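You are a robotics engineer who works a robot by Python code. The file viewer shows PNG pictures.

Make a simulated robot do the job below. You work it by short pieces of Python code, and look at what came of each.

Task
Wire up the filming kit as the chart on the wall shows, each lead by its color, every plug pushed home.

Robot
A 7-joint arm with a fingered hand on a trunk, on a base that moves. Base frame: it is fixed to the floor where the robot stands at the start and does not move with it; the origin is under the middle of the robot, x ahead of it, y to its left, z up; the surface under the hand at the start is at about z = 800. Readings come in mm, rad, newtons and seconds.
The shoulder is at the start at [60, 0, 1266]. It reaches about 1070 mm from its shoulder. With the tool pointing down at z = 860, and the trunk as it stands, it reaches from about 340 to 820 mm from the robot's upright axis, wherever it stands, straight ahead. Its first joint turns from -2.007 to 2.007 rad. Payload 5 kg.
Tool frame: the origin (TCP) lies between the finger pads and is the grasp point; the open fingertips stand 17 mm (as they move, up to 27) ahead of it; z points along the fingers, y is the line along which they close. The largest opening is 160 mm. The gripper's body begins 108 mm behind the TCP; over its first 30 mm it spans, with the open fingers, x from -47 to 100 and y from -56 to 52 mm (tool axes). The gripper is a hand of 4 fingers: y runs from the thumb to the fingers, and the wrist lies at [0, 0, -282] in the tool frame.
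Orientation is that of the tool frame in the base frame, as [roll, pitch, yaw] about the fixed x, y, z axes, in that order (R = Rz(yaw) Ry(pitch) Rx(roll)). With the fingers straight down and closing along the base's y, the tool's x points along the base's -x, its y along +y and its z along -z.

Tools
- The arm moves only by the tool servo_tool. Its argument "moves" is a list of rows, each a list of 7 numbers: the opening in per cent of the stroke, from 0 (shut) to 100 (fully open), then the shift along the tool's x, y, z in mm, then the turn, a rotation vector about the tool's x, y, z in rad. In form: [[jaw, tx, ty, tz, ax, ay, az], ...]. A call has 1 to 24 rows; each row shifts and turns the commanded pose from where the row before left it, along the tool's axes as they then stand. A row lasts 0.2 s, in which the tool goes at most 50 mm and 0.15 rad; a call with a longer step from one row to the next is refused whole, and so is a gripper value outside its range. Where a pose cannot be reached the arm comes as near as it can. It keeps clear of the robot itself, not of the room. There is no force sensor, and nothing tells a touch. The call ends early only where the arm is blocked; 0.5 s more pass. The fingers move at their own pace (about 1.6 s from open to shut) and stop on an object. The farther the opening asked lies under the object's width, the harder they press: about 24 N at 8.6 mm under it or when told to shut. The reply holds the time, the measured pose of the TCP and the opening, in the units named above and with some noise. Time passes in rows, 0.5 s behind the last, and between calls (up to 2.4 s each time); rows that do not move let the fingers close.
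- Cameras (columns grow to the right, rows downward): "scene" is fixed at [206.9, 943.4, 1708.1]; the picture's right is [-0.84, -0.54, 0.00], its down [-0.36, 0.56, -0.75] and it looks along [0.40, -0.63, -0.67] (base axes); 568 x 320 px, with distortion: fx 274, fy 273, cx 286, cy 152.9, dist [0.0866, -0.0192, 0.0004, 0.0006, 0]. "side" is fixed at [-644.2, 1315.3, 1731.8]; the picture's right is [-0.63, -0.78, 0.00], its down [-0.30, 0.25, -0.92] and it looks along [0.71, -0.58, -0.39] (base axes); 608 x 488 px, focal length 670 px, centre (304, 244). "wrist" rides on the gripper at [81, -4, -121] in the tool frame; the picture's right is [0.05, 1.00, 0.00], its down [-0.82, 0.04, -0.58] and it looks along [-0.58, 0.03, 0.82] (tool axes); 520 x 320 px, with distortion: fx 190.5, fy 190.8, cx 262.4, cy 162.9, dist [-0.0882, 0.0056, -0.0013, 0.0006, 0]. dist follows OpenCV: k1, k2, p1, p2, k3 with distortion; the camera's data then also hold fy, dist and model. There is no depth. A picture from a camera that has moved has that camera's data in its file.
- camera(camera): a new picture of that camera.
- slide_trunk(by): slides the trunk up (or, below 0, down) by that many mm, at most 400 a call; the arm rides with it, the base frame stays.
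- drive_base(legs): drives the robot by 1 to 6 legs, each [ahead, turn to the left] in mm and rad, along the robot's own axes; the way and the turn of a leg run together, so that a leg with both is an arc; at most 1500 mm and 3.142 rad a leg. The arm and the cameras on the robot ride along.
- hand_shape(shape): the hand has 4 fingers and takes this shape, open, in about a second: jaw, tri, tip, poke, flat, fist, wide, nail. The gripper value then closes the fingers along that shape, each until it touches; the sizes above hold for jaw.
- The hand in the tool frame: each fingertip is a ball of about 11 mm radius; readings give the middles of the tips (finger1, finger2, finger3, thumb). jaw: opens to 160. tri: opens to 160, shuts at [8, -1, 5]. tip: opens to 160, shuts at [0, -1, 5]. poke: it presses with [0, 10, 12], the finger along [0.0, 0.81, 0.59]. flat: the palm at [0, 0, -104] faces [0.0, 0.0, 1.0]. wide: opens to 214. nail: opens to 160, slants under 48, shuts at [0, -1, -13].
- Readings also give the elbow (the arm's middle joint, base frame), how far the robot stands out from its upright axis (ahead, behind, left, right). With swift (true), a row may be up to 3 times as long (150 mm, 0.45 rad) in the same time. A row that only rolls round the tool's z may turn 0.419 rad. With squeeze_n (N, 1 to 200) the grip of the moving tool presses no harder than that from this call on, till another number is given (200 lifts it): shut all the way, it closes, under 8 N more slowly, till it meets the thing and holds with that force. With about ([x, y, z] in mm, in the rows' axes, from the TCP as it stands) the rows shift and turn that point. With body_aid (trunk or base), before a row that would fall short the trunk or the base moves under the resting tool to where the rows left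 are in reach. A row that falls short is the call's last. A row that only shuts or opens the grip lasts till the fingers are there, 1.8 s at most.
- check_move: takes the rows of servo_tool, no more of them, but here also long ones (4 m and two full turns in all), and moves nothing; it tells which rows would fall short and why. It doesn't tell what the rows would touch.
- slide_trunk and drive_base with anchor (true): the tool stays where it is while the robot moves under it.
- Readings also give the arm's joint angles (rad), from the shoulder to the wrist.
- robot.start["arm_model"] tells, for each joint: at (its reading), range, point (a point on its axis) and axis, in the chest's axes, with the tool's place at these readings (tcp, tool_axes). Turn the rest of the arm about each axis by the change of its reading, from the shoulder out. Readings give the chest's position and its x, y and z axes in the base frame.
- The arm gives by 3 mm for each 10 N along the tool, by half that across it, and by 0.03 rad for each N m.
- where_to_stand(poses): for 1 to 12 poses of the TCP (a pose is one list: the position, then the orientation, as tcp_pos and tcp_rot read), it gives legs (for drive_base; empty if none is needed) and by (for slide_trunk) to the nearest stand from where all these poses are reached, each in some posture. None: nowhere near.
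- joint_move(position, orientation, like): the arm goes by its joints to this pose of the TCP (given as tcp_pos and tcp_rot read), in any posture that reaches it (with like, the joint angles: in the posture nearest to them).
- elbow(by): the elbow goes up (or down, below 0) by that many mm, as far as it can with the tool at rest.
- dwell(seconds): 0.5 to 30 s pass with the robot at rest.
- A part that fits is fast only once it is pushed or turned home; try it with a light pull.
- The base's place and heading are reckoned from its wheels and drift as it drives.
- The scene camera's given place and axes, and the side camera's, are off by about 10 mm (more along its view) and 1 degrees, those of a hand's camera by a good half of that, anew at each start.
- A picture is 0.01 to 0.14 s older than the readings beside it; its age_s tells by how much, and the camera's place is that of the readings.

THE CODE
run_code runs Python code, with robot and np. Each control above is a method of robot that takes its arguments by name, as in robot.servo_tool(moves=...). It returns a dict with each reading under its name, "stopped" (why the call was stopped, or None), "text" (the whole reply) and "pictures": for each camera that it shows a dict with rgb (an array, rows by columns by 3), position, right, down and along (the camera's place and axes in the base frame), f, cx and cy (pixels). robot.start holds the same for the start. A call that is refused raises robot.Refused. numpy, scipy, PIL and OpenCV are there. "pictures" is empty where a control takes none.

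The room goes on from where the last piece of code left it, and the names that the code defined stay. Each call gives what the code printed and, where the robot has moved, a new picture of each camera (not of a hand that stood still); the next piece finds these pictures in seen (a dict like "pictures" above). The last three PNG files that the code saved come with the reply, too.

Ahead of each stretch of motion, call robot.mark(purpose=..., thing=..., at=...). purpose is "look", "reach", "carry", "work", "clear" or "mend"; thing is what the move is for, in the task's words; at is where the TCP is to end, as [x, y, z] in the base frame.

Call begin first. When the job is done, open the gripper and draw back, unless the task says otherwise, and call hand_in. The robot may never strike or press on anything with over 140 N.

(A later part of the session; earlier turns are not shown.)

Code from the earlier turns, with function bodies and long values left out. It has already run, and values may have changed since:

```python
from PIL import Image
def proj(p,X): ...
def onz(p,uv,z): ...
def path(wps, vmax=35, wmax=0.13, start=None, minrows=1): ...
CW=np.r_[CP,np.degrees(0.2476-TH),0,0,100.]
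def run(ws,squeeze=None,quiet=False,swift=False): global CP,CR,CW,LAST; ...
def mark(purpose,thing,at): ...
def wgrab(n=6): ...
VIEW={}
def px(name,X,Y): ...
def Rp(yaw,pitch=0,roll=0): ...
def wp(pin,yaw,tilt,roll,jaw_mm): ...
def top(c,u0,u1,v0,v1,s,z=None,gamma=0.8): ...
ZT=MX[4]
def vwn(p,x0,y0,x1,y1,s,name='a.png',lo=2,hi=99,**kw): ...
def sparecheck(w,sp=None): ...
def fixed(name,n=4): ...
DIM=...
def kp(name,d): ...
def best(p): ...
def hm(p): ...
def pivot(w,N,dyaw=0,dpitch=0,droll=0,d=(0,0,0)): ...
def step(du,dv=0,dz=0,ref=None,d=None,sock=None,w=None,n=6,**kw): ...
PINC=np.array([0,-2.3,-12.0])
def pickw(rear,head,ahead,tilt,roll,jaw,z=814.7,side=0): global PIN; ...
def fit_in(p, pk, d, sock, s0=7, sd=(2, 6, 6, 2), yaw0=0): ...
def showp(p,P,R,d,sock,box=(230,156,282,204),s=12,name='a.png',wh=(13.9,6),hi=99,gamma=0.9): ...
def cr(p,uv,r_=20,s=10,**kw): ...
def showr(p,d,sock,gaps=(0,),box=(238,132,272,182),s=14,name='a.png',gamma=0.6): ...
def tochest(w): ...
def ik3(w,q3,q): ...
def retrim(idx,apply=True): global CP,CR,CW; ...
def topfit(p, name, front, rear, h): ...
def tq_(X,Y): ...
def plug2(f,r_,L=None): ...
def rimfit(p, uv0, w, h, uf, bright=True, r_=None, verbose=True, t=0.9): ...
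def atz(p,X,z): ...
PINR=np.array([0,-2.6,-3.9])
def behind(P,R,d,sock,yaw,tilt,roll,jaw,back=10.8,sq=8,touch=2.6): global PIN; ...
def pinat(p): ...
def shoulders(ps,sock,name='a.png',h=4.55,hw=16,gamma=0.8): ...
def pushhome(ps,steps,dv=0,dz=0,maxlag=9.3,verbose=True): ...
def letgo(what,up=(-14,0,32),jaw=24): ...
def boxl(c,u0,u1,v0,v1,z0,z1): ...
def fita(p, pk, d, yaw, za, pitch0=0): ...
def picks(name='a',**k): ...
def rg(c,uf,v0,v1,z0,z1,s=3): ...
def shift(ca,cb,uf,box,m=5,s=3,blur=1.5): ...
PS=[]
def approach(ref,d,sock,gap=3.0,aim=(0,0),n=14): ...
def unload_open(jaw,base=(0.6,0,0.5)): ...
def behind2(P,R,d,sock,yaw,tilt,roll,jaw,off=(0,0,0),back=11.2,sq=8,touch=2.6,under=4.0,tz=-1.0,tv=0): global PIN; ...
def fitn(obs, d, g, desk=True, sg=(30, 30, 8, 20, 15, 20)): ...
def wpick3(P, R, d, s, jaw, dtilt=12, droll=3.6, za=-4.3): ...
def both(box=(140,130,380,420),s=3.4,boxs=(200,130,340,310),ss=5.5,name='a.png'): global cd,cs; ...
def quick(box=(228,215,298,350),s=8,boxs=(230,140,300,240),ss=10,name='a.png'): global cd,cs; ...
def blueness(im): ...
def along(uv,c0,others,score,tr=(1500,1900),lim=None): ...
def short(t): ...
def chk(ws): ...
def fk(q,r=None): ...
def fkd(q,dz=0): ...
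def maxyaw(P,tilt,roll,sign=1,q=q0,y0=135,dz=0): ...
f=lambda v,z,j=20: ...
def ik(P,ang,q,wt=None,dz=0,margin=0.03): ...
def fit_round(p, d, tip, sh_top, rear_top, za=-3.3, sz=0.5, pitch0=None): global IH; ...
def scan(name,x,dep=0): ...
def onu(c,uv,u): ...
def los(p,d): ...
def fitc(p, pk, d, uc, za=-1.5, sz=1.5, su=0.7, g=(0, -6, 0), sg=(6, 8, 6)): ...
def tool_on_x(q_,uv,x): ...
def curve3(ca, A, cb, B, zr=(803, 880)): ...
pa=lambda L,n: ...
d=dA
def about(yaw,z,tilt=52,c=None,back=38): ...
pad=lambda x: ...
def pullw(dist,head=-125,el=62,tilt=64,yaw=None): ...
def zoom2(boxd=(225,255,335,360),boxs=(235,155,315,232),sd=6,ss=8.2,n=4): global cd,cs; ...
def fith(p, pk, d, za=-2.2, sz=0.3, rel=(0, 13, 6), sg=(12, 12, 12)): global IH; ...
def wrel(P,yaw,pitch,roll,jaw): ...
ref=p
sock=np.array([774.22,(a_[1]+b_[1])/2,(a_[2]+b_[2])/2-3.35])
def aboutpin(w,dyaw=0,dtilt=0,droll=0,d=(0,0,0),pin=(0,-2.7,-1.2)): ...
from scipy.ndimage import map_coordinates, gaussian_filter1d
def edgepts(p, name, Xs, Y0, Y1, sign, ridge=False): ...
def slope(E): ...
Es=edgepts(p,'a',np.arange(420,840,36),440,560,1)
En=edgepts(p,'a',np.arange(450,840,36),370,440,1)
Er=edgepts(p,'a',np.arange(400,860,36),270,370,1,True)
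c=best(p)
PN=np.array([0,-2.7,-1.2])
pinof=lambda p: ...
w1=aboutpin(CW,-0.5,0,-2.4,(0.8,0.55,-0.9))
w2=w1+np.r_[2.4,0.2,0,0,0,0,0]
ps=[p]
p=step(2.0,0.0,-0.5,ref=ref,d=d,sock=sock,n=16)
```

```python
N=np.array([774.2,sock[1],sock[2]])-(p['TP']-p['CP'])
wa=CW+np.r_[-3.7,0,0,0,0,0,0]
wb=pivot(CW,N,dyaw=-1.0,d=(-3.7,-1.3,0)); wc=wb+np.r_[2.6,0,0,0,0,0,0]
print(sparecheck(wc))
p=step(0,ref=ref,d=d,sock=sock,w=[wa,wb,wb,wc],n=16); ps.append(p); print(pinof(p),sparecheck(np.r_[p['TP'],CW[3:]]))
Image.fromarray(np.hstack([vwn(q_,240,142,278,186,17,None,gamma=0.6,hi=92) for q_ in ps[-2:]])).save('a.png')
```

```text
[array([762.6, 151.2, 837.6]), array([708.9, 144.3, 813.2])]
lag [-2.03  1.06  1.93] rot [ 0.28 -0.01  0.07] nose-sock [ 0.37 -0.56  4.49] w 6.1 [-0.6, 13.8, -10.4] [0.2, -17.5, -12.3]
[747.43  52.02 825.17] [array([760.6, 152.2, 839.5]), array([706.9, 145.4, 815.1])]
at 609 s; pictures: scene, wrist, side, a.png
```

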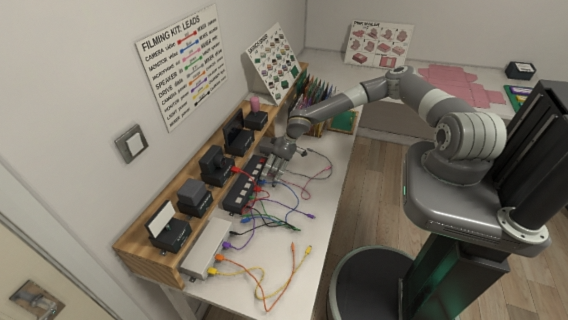

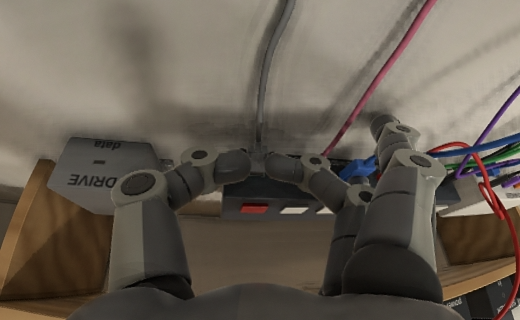

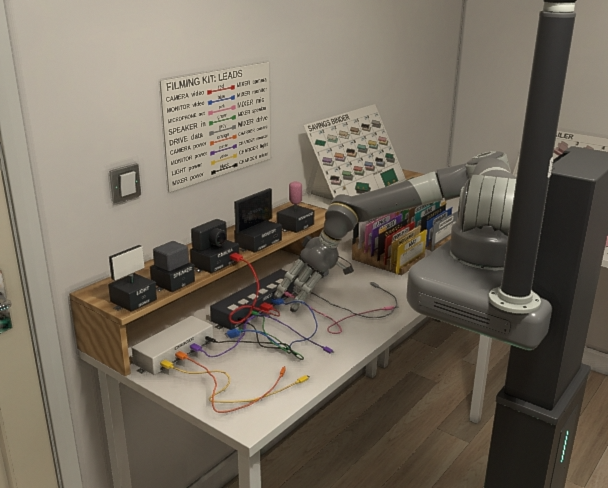

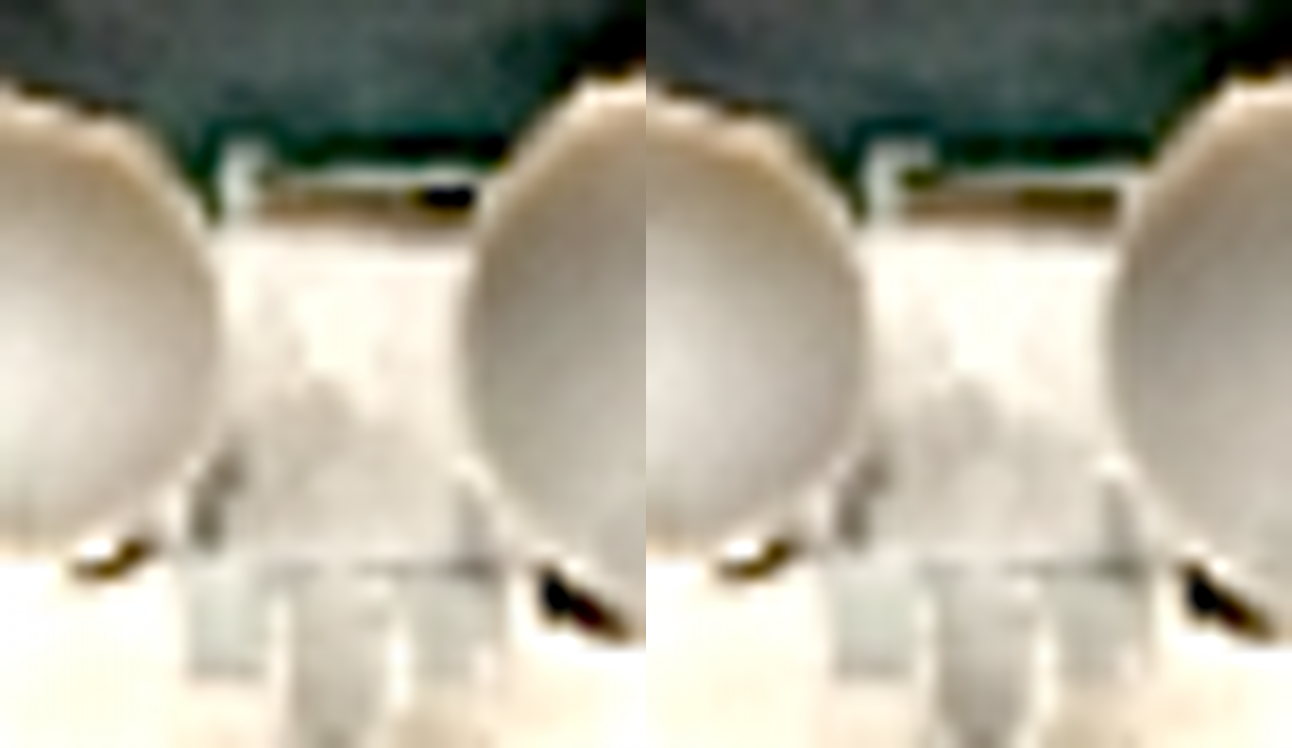

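```python
for i,q_ in enumerate(PS):
    if 'TP' in q_ and q_['TP'][0]>725 and q_['TP'][1]>400 and q_['TP'][2]<850:
        print(i,q_['CW'][3:].round(1),'pin',pinof(q_),'lag',(q_['TP']-q_['CP']).round(1),round(q_['tips'][1][1]-q_['tips'][3][1],1))
```

```text
1 [-0.5  7.   3.2  0. ] pin [740.88 515.32 828.23] lag [-1.   0.4  0.2] 32.2
2 [-0.5  7.   3.2  0. ] pin [746.51 515.62 826.91] lag [-1.   0.5  0.4] 32.2
3 [-0.5  7.   3.2  0. ] pin [748.09 515.34 825.96] lag [-2.4  0.2 -0.6] 31.3
4 [-0.5  7.   3.2  0. ] pin [749.85 515.66 827.1 ] lag [-3.6  0.5  0.6] 31.3
5 [-0.5  7.   3.2  0. ] pin [753.72 515.3  827.25] lag [-2.3  0.1  0.7] 31.8
6 [-0.5  7.   3.2 13.8] pin [755.07 514.68 827.46] lag [ 0.4 -0.2  0.6] 46.2
7 [ 0. 10.  3.  0.] pin [730.13 515.84 825.3 ] lag [-1.8  0.4  0.8] 20.0
8 [ 0. 10.  3.  0.] pin [733.27 515.83 824.84] lag [-4.7  0.4  0.4] 21.4
9 [ 0. 10.  3.  0.] pin [737.9  515.06 824.23] lag [-4.6 -0.3 -0.3] 21.4
10 [ 0. 10.  3.  0.] pin [739.02 516.15 823.25] lag [-5.9  0.8 -1.2] 21.4
11 [ 0. 10.  3.  0.] pin [739.29 516.03 823.45] lag [-7.2  0.6 -1. ] 21.4
13 [ 5.  19.   5.5  7.5] pin [732.12 467.47 843.15] lag [0.3 0.5 1.7] 32.5
14 [ 5.  19.   5.5  0. ] pin [735.29 466.55 824.47] lag [-2.1 -0.4  1.3] 21.0
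15 [ 5.  19.   5.5  0. ] pin [739.54 466.99 825.33] lag [-2.8  0.1  2.2] 19.9
16 [ 5.  19.   5.5  0. ] pin [739.91 466.8  825.36] lag [-5.4 -0.1  2.2] 17.9
17 [ 7.  19.   5.5  0. ] pin [739.33 466.44 825.34] lag [-8.2 -0.5  2.6] 18.1
18 [ 7.  19.   5.5  0. ] pin [741.34 466.45 823.14] lag [-8.  -0.5  0.8] 18.1
19 [ 7.  19.   5.5  7.5] pin [731.52 465.74 846.08] lag [ 0.9 -0.9  1.3] 34.9
at 609 s; pictures: none, as the robot has not moved
```

```python
w1=aboutpin(CW,0,0,1.5,(1.0,0.6,0)); w2=aboutpin(CW,0,0,4.5,(1.0,0.9,0.3))
p=step(0,ref=ref,d=d,sock=sock,w=[w1,w2],n=16); ps.append(p); print(pinof(p),sparecheck(np.r_[p['TP'],CW[3:]]))
Image.fromarray(np.hstack([vwn(q_,240,142,278,186,17,None,gamma=0.6,hi=92) for q_ in ps[-2:]])).save('a.png')
```

```text
lag [-2.23  0.5   1.45] rot [-0.15  0.02 -0.06] nose-sock [ 1.24 -0.58  4.31] w 6.6 [0.2, 14.8, -11.0] [0.6, -17.9, -13.8]
[748.22  52.37 825.01] [array([762.1, 152.1, 845.8]), array([707.6, 146.2, 822.7])]
at 609 s; pictures: scene, wrist, side, a.png
```

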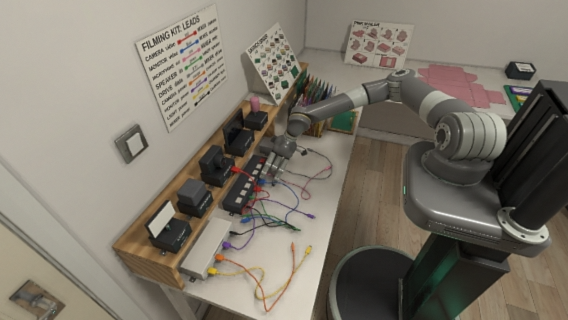

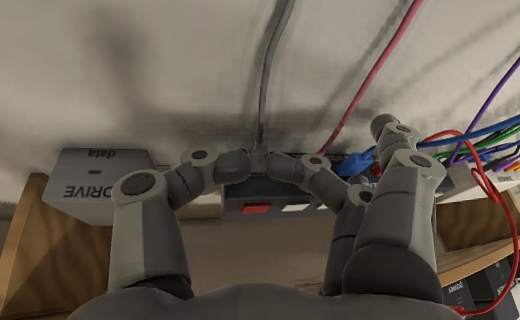

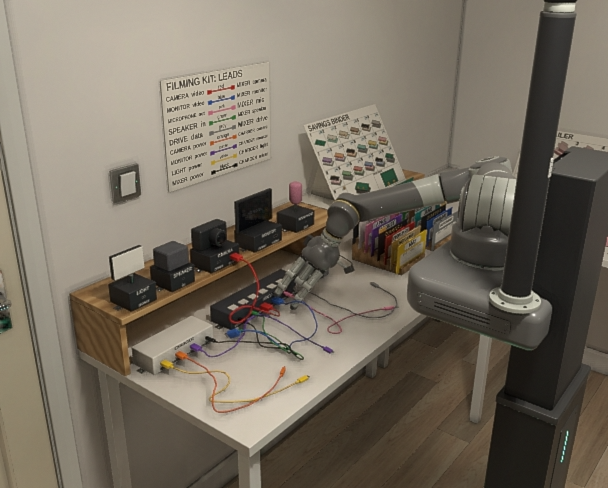

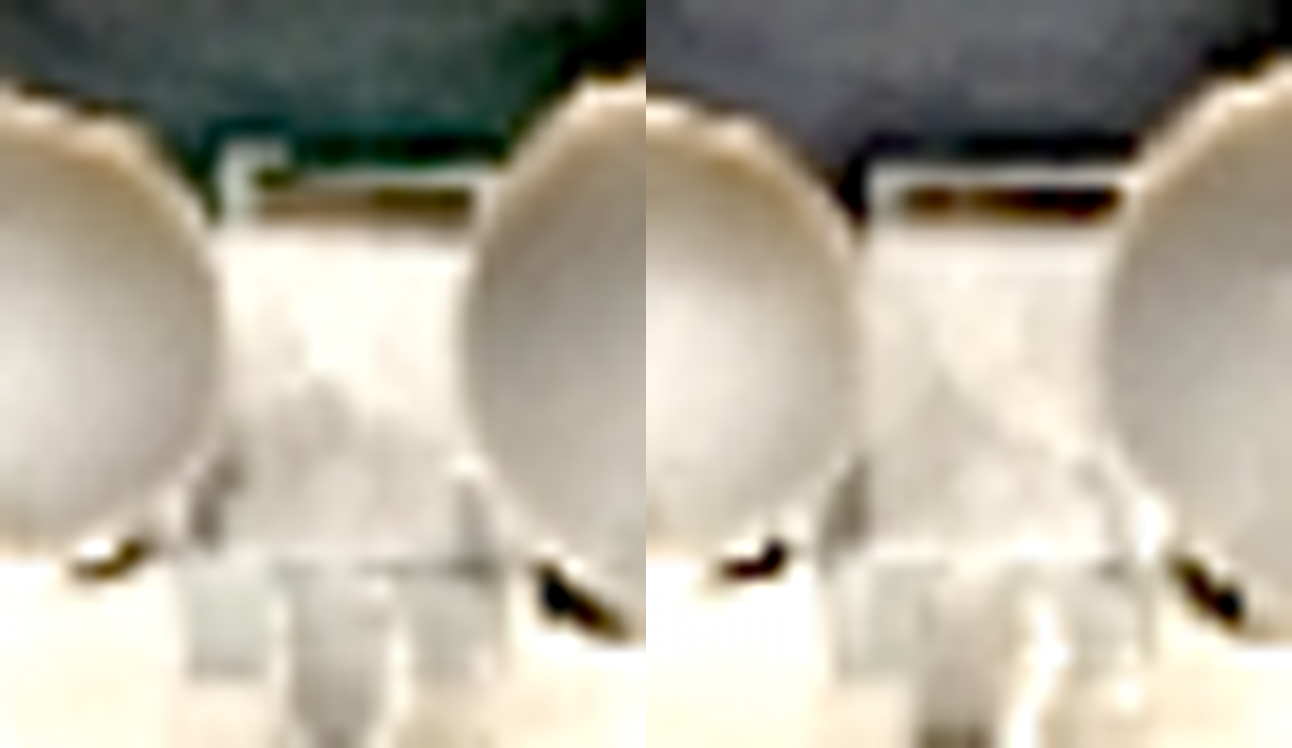

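```python
N=np.array([774.2,sock[1],sock[2]])-(p['TP']-p['CP'])
wa=CW+np.r_[-2.8,0,0,0,0,0,0]
wb=aboutpin(pivot(wa,N-[2.8,0,0],dyaw=1.2),0,0,-3.4,(0,0.3,0)); wc=wb+np.r_[3.0,0.1,0,0,0,0,0]
print(sparecheck(wc))
p=step(0,ref=ref,d=d,sock=sock,w=[wa,wb,wb,wc],n=16); ps.append(p); print(pinof(p),sparecheck(np.r_[p['TP'],CW[3:]]))
Image.fromarray(np.hstack([vwn(q_,240,142,278,186,17,None,gamma=0.6,hi=92) for q_ in ps[-2:]])).save('a.png')
```

```text
[array([762.4, 152.8, 838.6]), array([708.2, 144.4, 815.4])]
lag [-2.22  0.26  1.61] rot [ 0.24  0.03 -0.11] nose-sock [ 1.41 -0.2   4.46] w 6.2 [0.2, 14.8, -11.0] [0.6, -17.9, -13.8]
[748.54  51.97 825.15] [array([760.2, 153. , 840.2]), array([706. , 144.6, 817. ])]
at 610 s; pictures: scene, wrist, side, a.png
```

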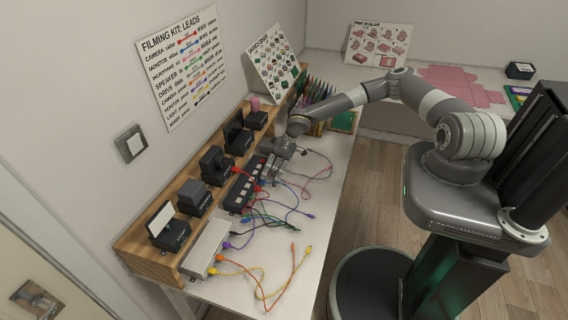

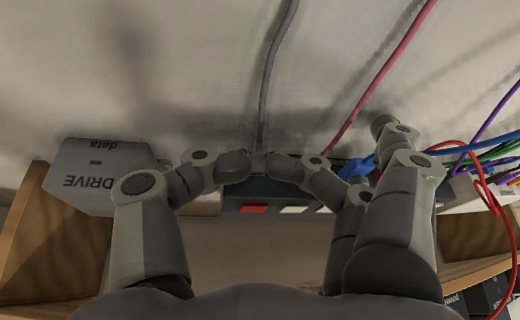

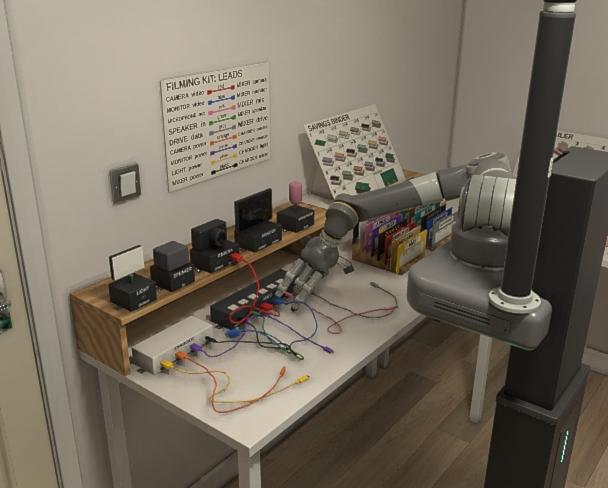

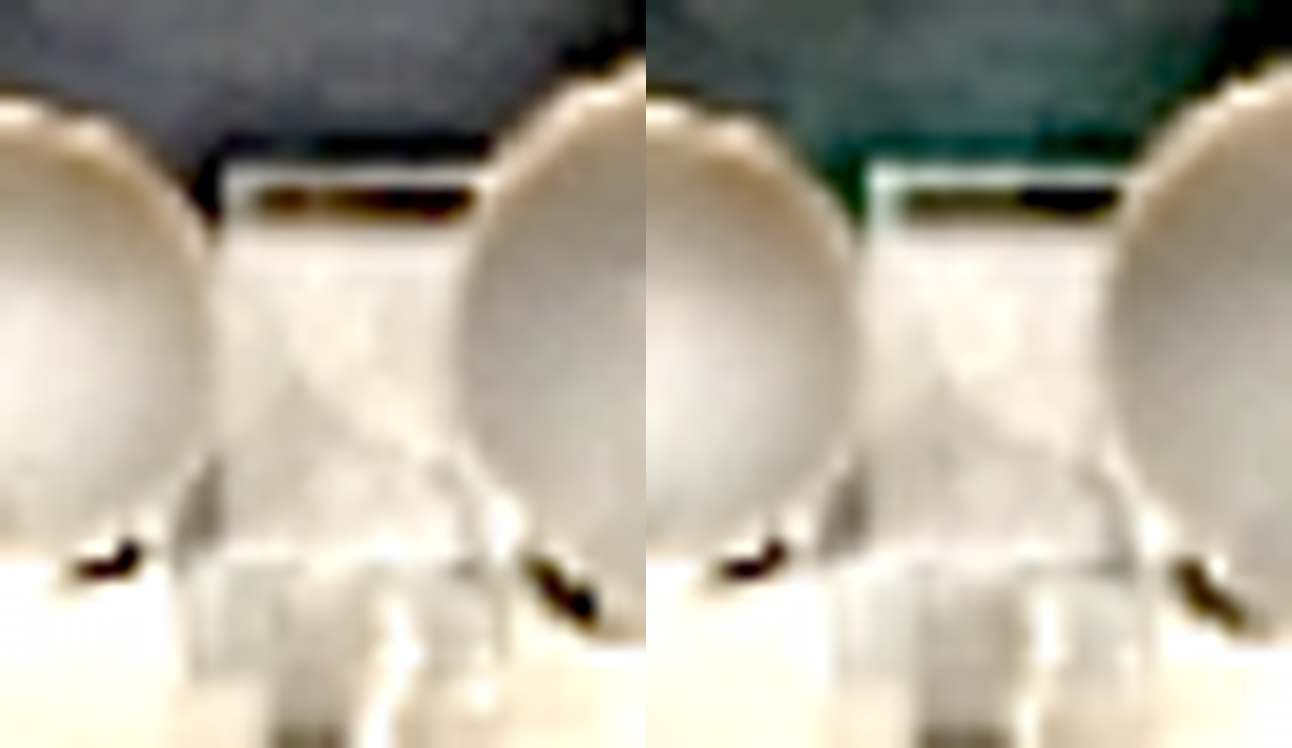

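```python
p=step(1.6,0.8,0,ref=ref,d=d,sock=sock,n=16); ps.append(p); print(pinof(p),sparecheck(np.r_[p['TP'],CW[3:]]))
Image.fromarray(np.hstack([vwn(q_,240,142,278,186,17,None,gamma=0.6,hi=92) for q_ in ps[-2:]])).save('a.png')
```

```text
lag [-3.05 -0.16  1.59] rot [ 0.15  0.11 -0.18] nose-sock [2.19 0.16 4.4 ] w 6.4 [0.2, 14.8, -11.0] [0.6, -17.9, -13.8]
[749.31  52.35 825.14] [array([760.9, 153.4, 840.2]), array([706.8, 145. , 817. ])]
at 611 s; pictures: scene, wrist, side, a.png
```

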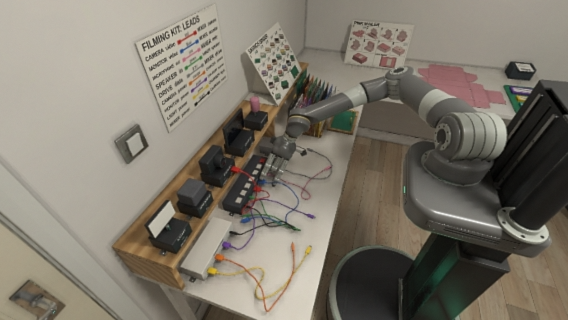

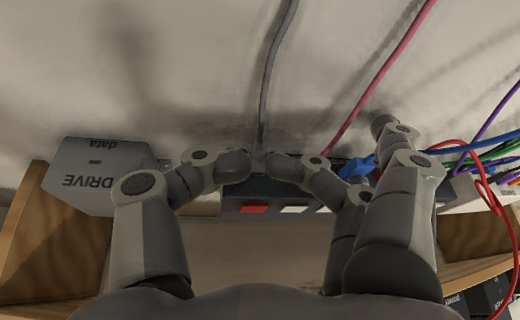

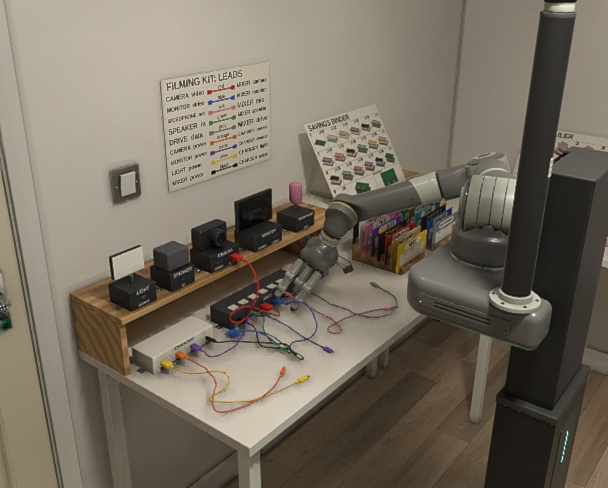

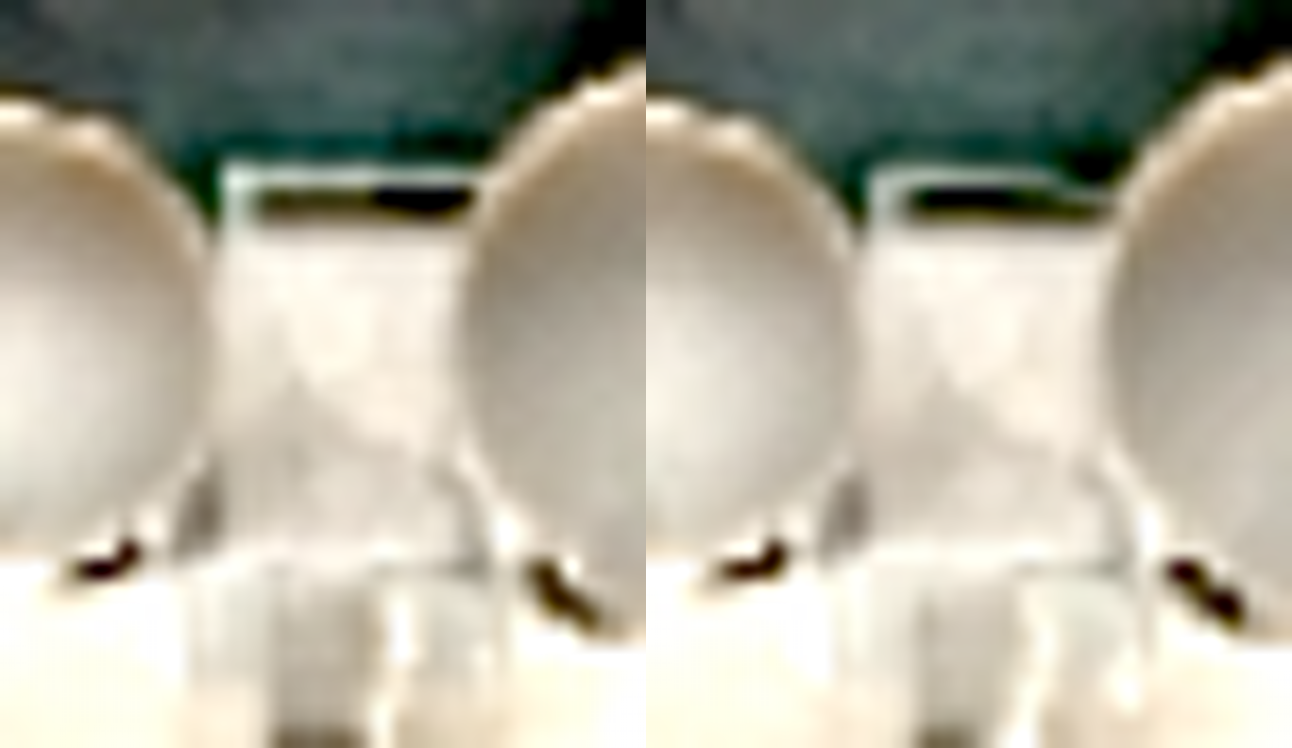

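```python
p=step(1.3,0.7,0,ref=ref,d=d,sock=sock,n=16); ps.append(p); print(pinof(p),sparecheck(np.r_[p['TP'],CW[3:]]))
Image.fromarray(np.hstack([vwn(q_,240,142,278,186,17,None,gamma=0.6,hi=92) for q_ in ps[-2:]])).save('a.png')
```

```text
lag [-3.98 -0.75  1.58] rot [ 0.14  0.12 -0.22] nose-sock [2.57 0.25 4.39] w 6.5 [0.2, 14.8, -11.0] [0.6, -17.9, -13.8]
[749.68  52.47 825.13] [array([761.3, 153.5, 840.2]), array([707.1, 145.1, 817. ])]
at 611 s; pictures: scene, wrist, side, a.png
```

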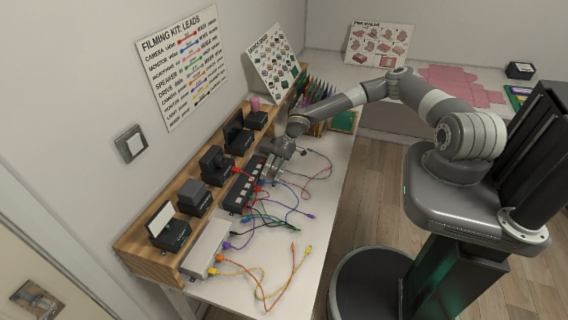

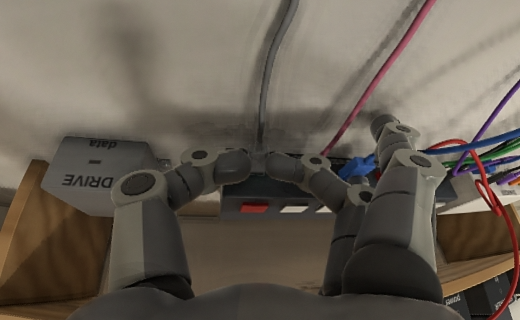

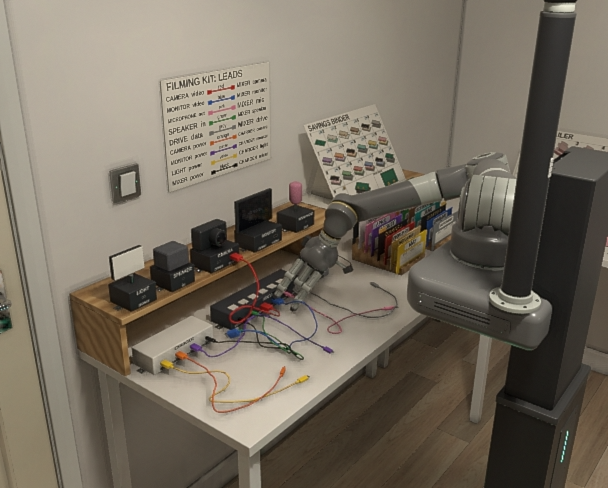

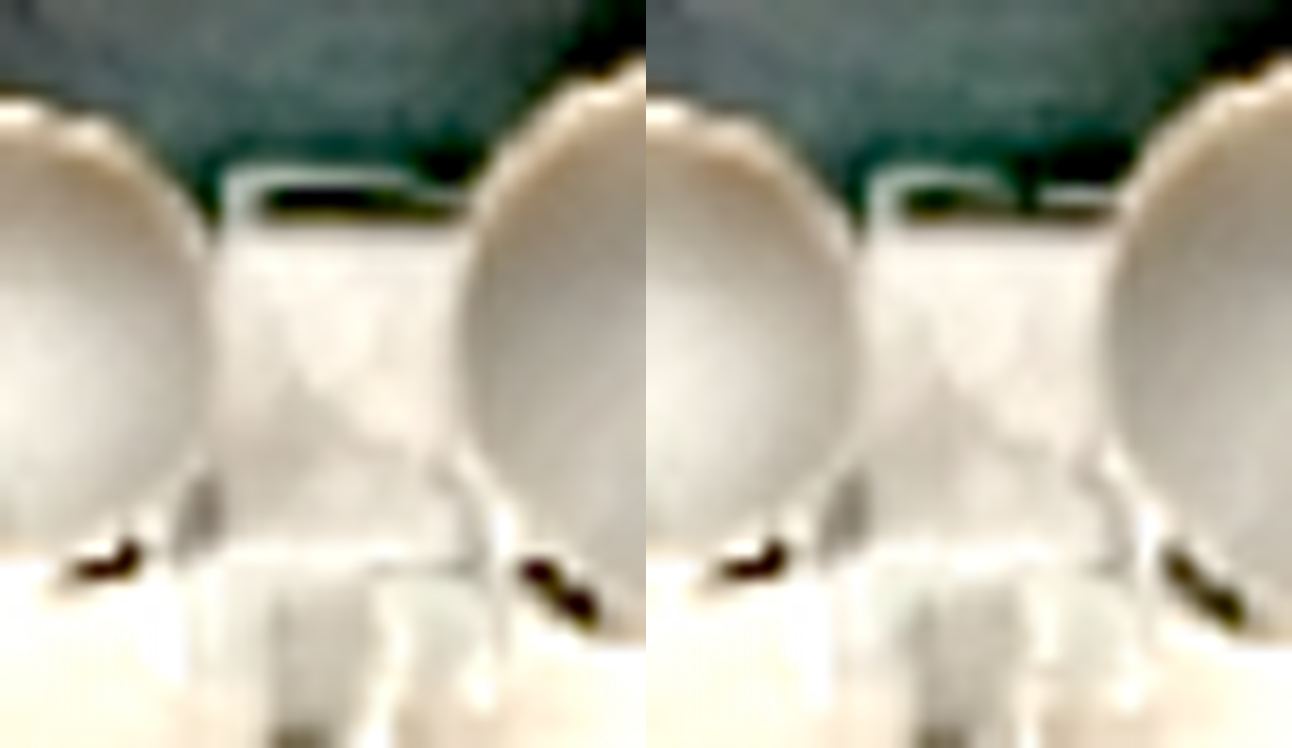

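```python
p=unload_open(22,base=(0.4,0,1.4))
vwn(p,232,140,286,190,17,'a.png',gamma=0.7,hi=96); print(p['tips'],pinof(p))
```

```text
track [1.09 0.59 1.22] [ 0.1  -0.05 -0.07] sd [0.28 0.26 0.17] n 19 0 res 0.1
[[ 29.1 122.8 -15. ]
 [ -0.4  22.  -11.2]
 [-29.8 123.8 -12.7]
 [  0.1 -23.4 -13.8]] [750.38  53.06 824.95]
at 613 s; pictures: scene, wrist, side, a.png
```

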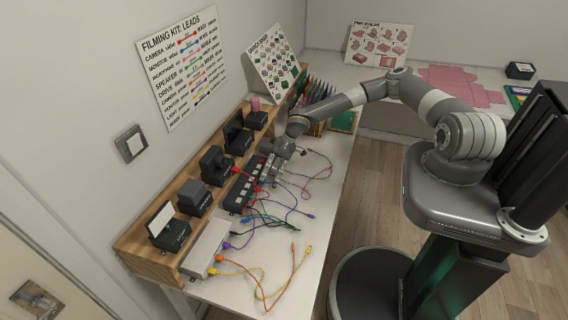

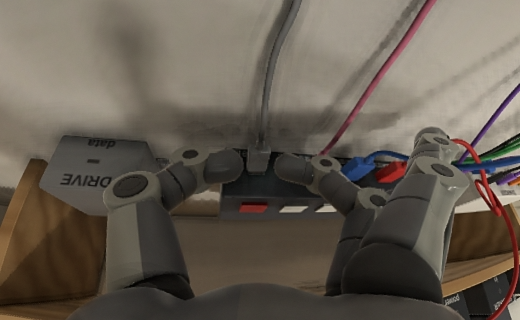

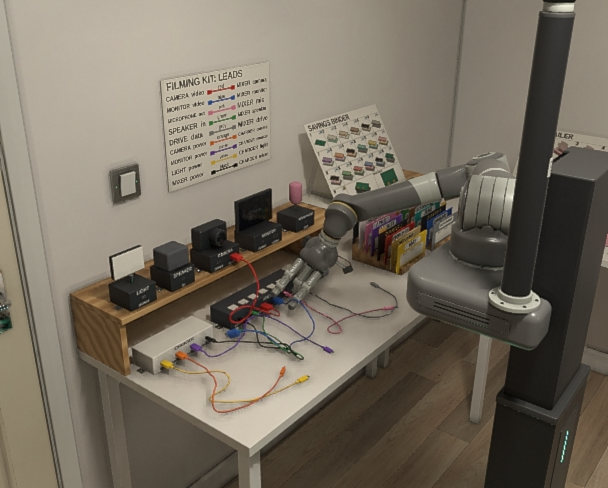

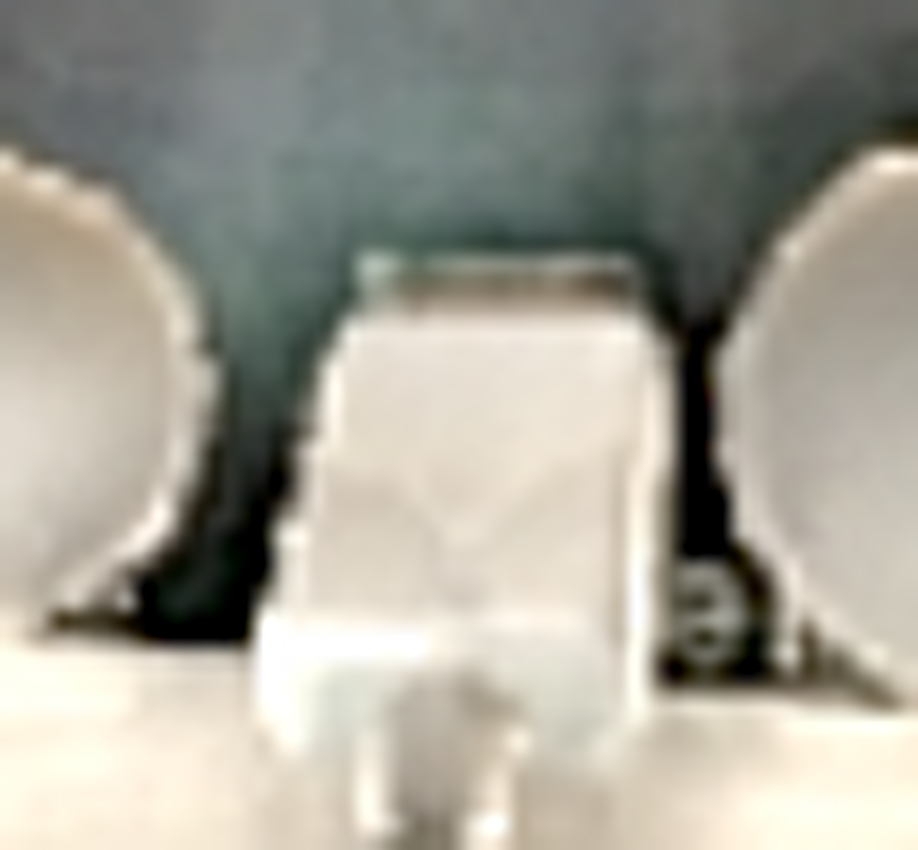

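```python
pk=picks('a',flt=(345,320),frt=(648,320),rlt=(268,625),rrt=(640,640),rlb=(275,740),rrb=(645,755))
P,R=fit_in(p,pk,d,sock,s0=5.8,sd=(1.5,4,4,1.5),yaw0=5)
showp(p,P,R,d,sock,box=(232,140,286,190),s=12,wh=(13.7,6.9),hi=96,gamma=0.7)
PIN=PINR.copy()
for yw,ti,ro in ((7,19,10),(8,20,9.5)):
    w=wp([774.2-32.5,sock[1],sock[2]-0.6],yw,ti,ro,0); print(w.round(1),sparecheck(w,[[29.6,92,4.5],0,[-30,92,5.5]]))
print([q_['tips'][2] for q_ in PS[14:19]])
```

```text
gap 6.0 yaw 7.3 pitch 4.4 roll 1.0 [ 0.08 -0.14  0.61] cost 13.4 rear [742.4  53.5 822.4]
[742.6  60.8 821.2   7.   19.   10.    0. ] [array([761.6, 153.6, 841.7]), array([704.9, 149.9, 823.5])]
[742.6  60.8 821.2   8.   20.    9.5   0. ] [array([759.8, 154. , 841.4]), array([703.6, 149.3, 822.2])]
[array([-30.4,  98.8,   3. ]), array([-29.2,  96.5,   3. ]), array([-29.2,  96.5,   3. ]), array([-30.7,  96.6,   4.3]), array([-30.7,  96.6,   4.3])]
at 613 s; pictures: a.png
```

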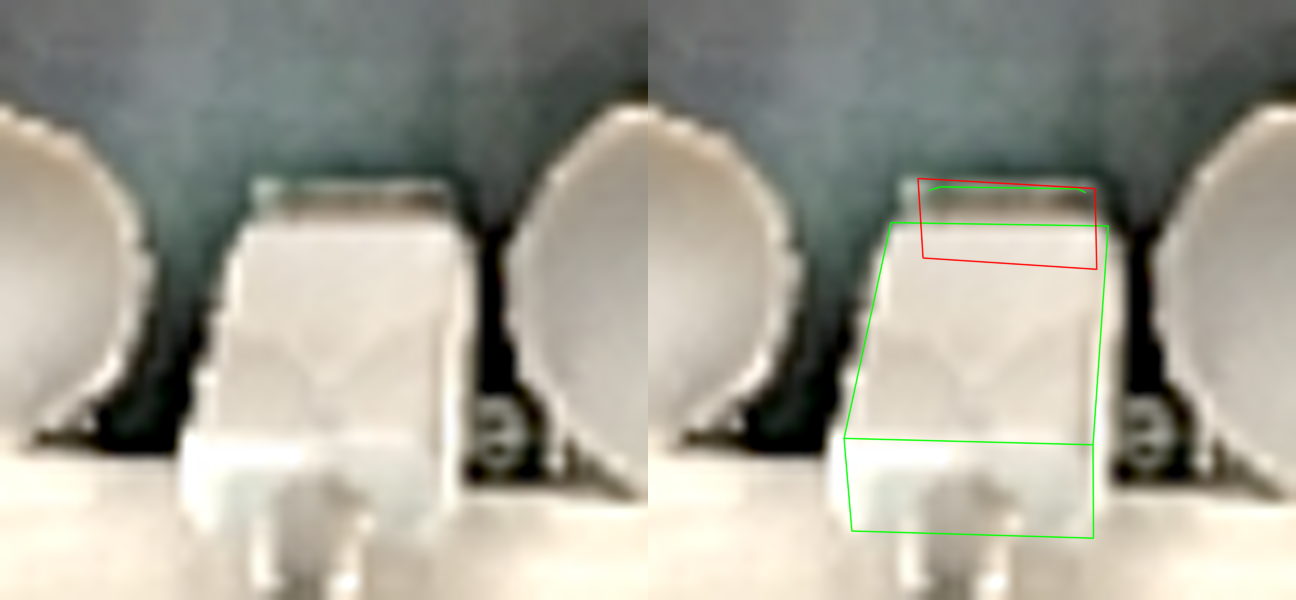

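```python
mark('work','gray big plug into MIXER drive',[741,sock[1],sock[2]-3])
p=behind2(P,R,d,sock,7,19,11.5,22,off=(1.0,0.4,1.3),tz=-0.6,under=3.5)
ps=[p]; pushhome(ps,[6,4.5],maxlag=6.5)
shoulders(ps,sock,'a.png',h=3.85)
Image.fromarray(np.hstack([vwn(q_,232,140,286,195,8,None,gamma=0.7,hi=96) for q_ in ps])).save('b.png')
```

```text
track [-0.93  0.59  0.88] [ 0.04 -0.04  0.04] sd [0.19 0.21 0.13] n 23 1 res 0.08
pin [731.84  57.65 823.95] lag [-0.9  0.6  0.9] [[ 29.3 108.8  -2.9]
 [  0.5   8.6 -10.2]
 [-30.3 108.4  -3.5]
 [  0.2 -14.2 -13.1]]
pin [736.26  56.78 823.22] lag [-2.5 -0.3  0.1] raw [-2.  -2.2 -0.9] rot [0.09 0.02 0.12]
pin [737.44  57.22 823.2 ] lag [-5.8  0.2  0.1] raw [-5.7 -0.5  0. ] rot [ 0.14  0.19 -0.02]
at 618 s; pictures: scene, wrist, side, a.png, b.png
```

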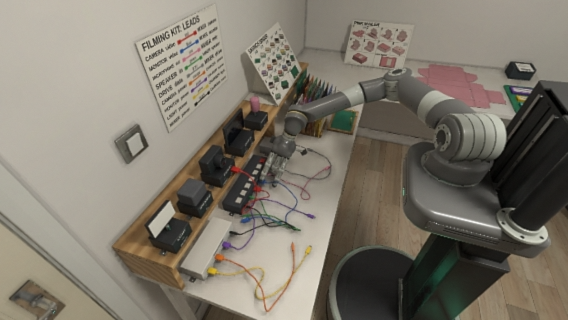

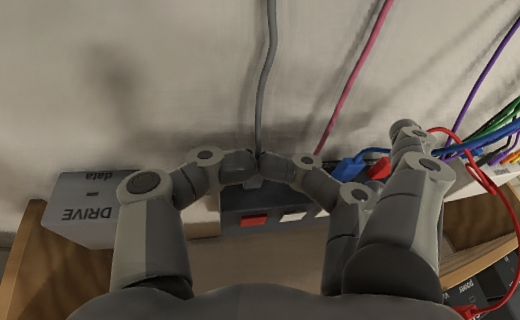

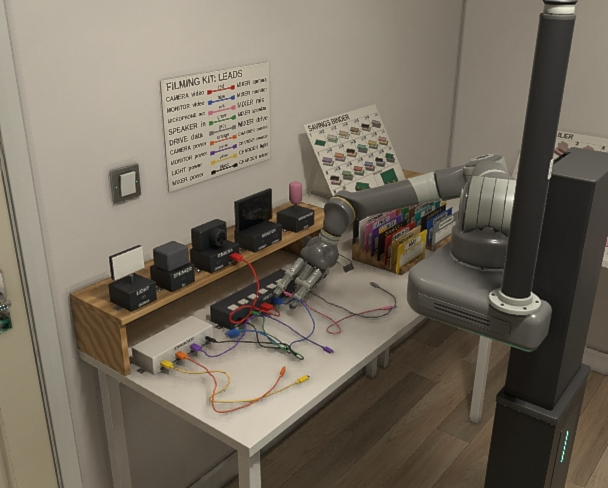

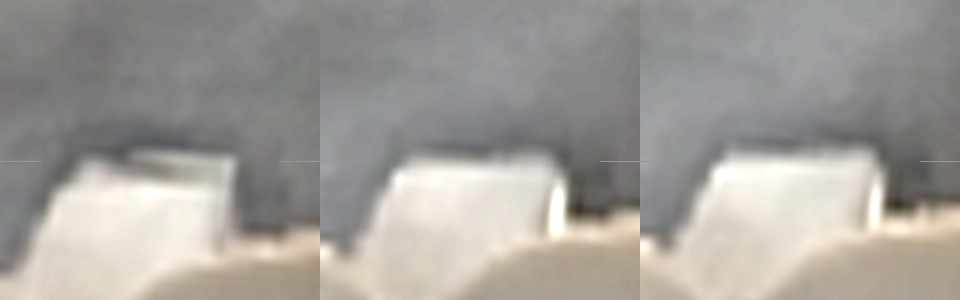

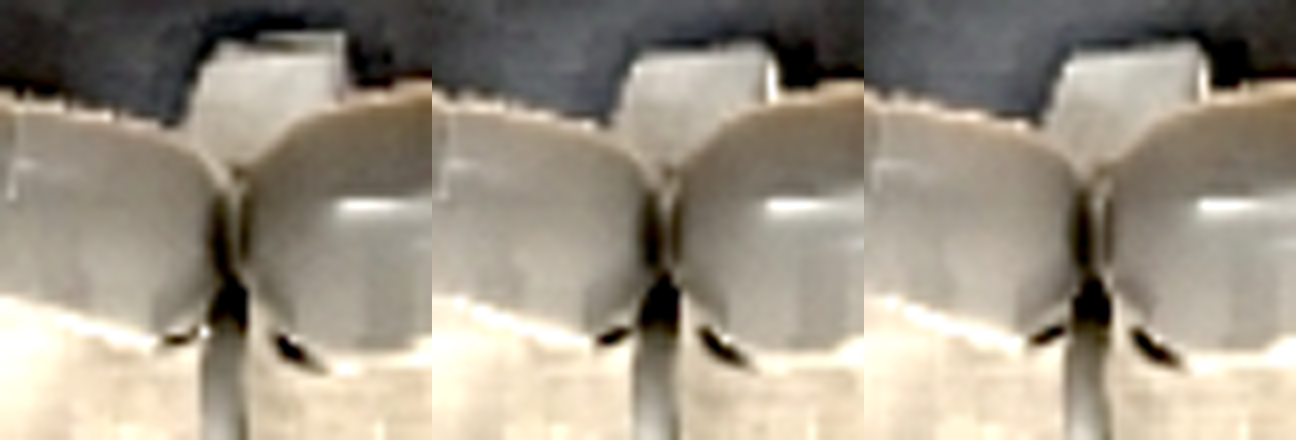

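```python
pushhome(ps,[1.8],maxlag=8)
shoulders(ps[1:],sock,'a.png',h=3.85)
```

```text
pin [738.1   57.27 822.84] lag [-7.   0.2 -0.2] raw [-7.3 -0.3 -0.3] rot [ 0.2   0.39 -0.22]
at 619 s; pictures: scene, wrist, side, a.png
```

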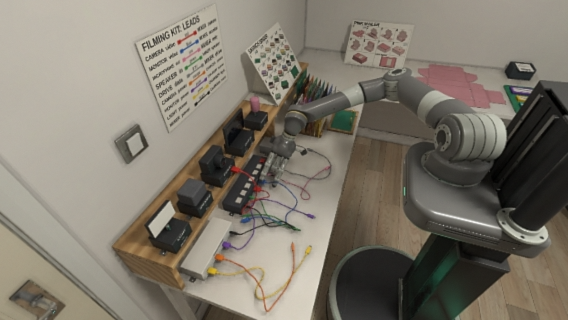

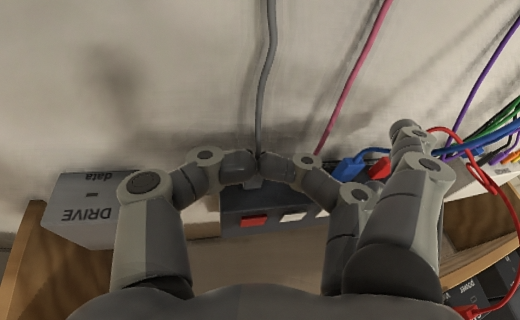

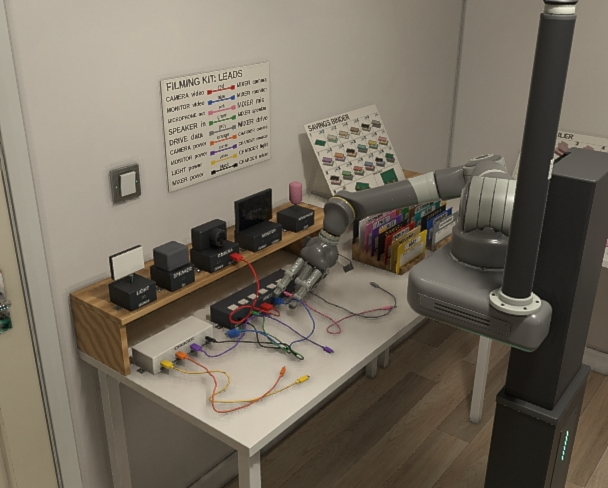

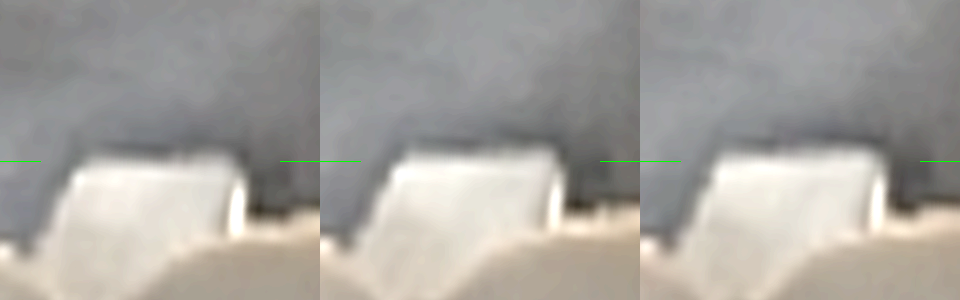

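```python
cd=fixed('side',10); cs=fixed('scene',10)
a=top(cd,430,700,-220,80,3.4); b=top(cs,430,700,-220,80,3.4)
Image.fromarray(np.hstack([a,b])).save('a.png')
vwn(cd,355,270,405,305,16,'b.png',flip=False,gamma=0.8);
```

```text
at 619 s; pictures: b.png
```

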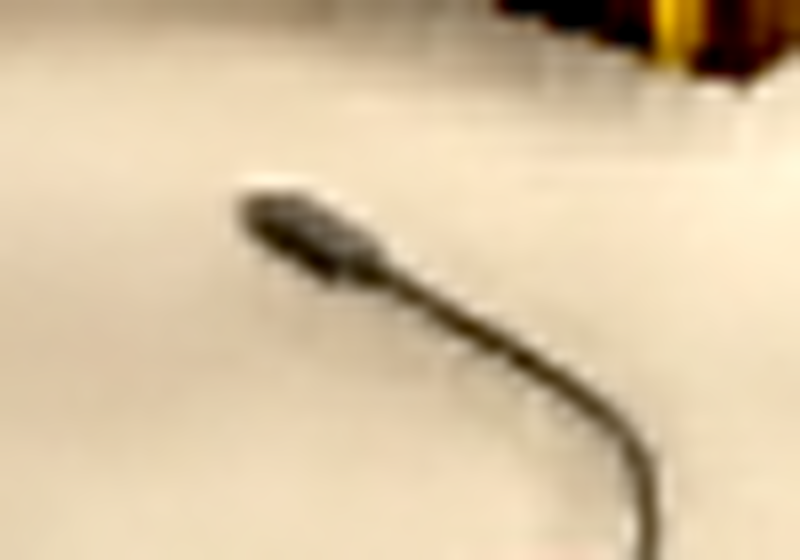

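```python
n_=onz(cd,px('b',245,208),ZT+3); r_=onz(cd,px('b',365,262),ZT+3); c_=onz(cd,px('b',520,360),ZT+2); print(n_,r_,c_)
hd=np.degrees(np.arctan2(n_[1]-c_[1],n_[0]-c_[0])); print(hd)
d=DIM['C']; dC=d
wup=letgo('gray big plug',up=(-8,-3,16),jaw=22)
PIN=PINC.copy()
wh=pickw(r_[:2],hd,3,14,6,18,z=814.7+26); print(wh)
mark('reach','gray small plug',wh)
r=run(path([wup,wup+np.r_[-22,-45,22,-3,-2,-3,0],wh],vmax=30))
p=wgrab(10); PS.append(p); ref=p
vwn(p,220,100,300,190,10,'a.png',gamma=0.8)
vwn(p,360,170,470,250,10,'b.png',gamma=0.7);
```

```text
[ 634.856 -141.417  805.42 ] [ 604.981 -136.693  805.42 ] [ 562.258 -122.631  804.42 ]
-14.508088235698075
[ 611.573 -134.78   828.661  -14.508   14.       6.      11.25 ]
t 622.5 cmd [ 611.6 -134.8  828.7  -14.5   14.     6.    11.2] err [1.6 0.1 1. ] [0.11 0.03 0.  ] w 18.1 q [ 1.61  1.56  1.17  1.78 -1.96  1.07 -1.38] tips [0.2, 20.0, -11.2] [-0.2, -21.6, -14.1]
at 622 s; pictures: scene, wrist, side, a.png, b.png
```

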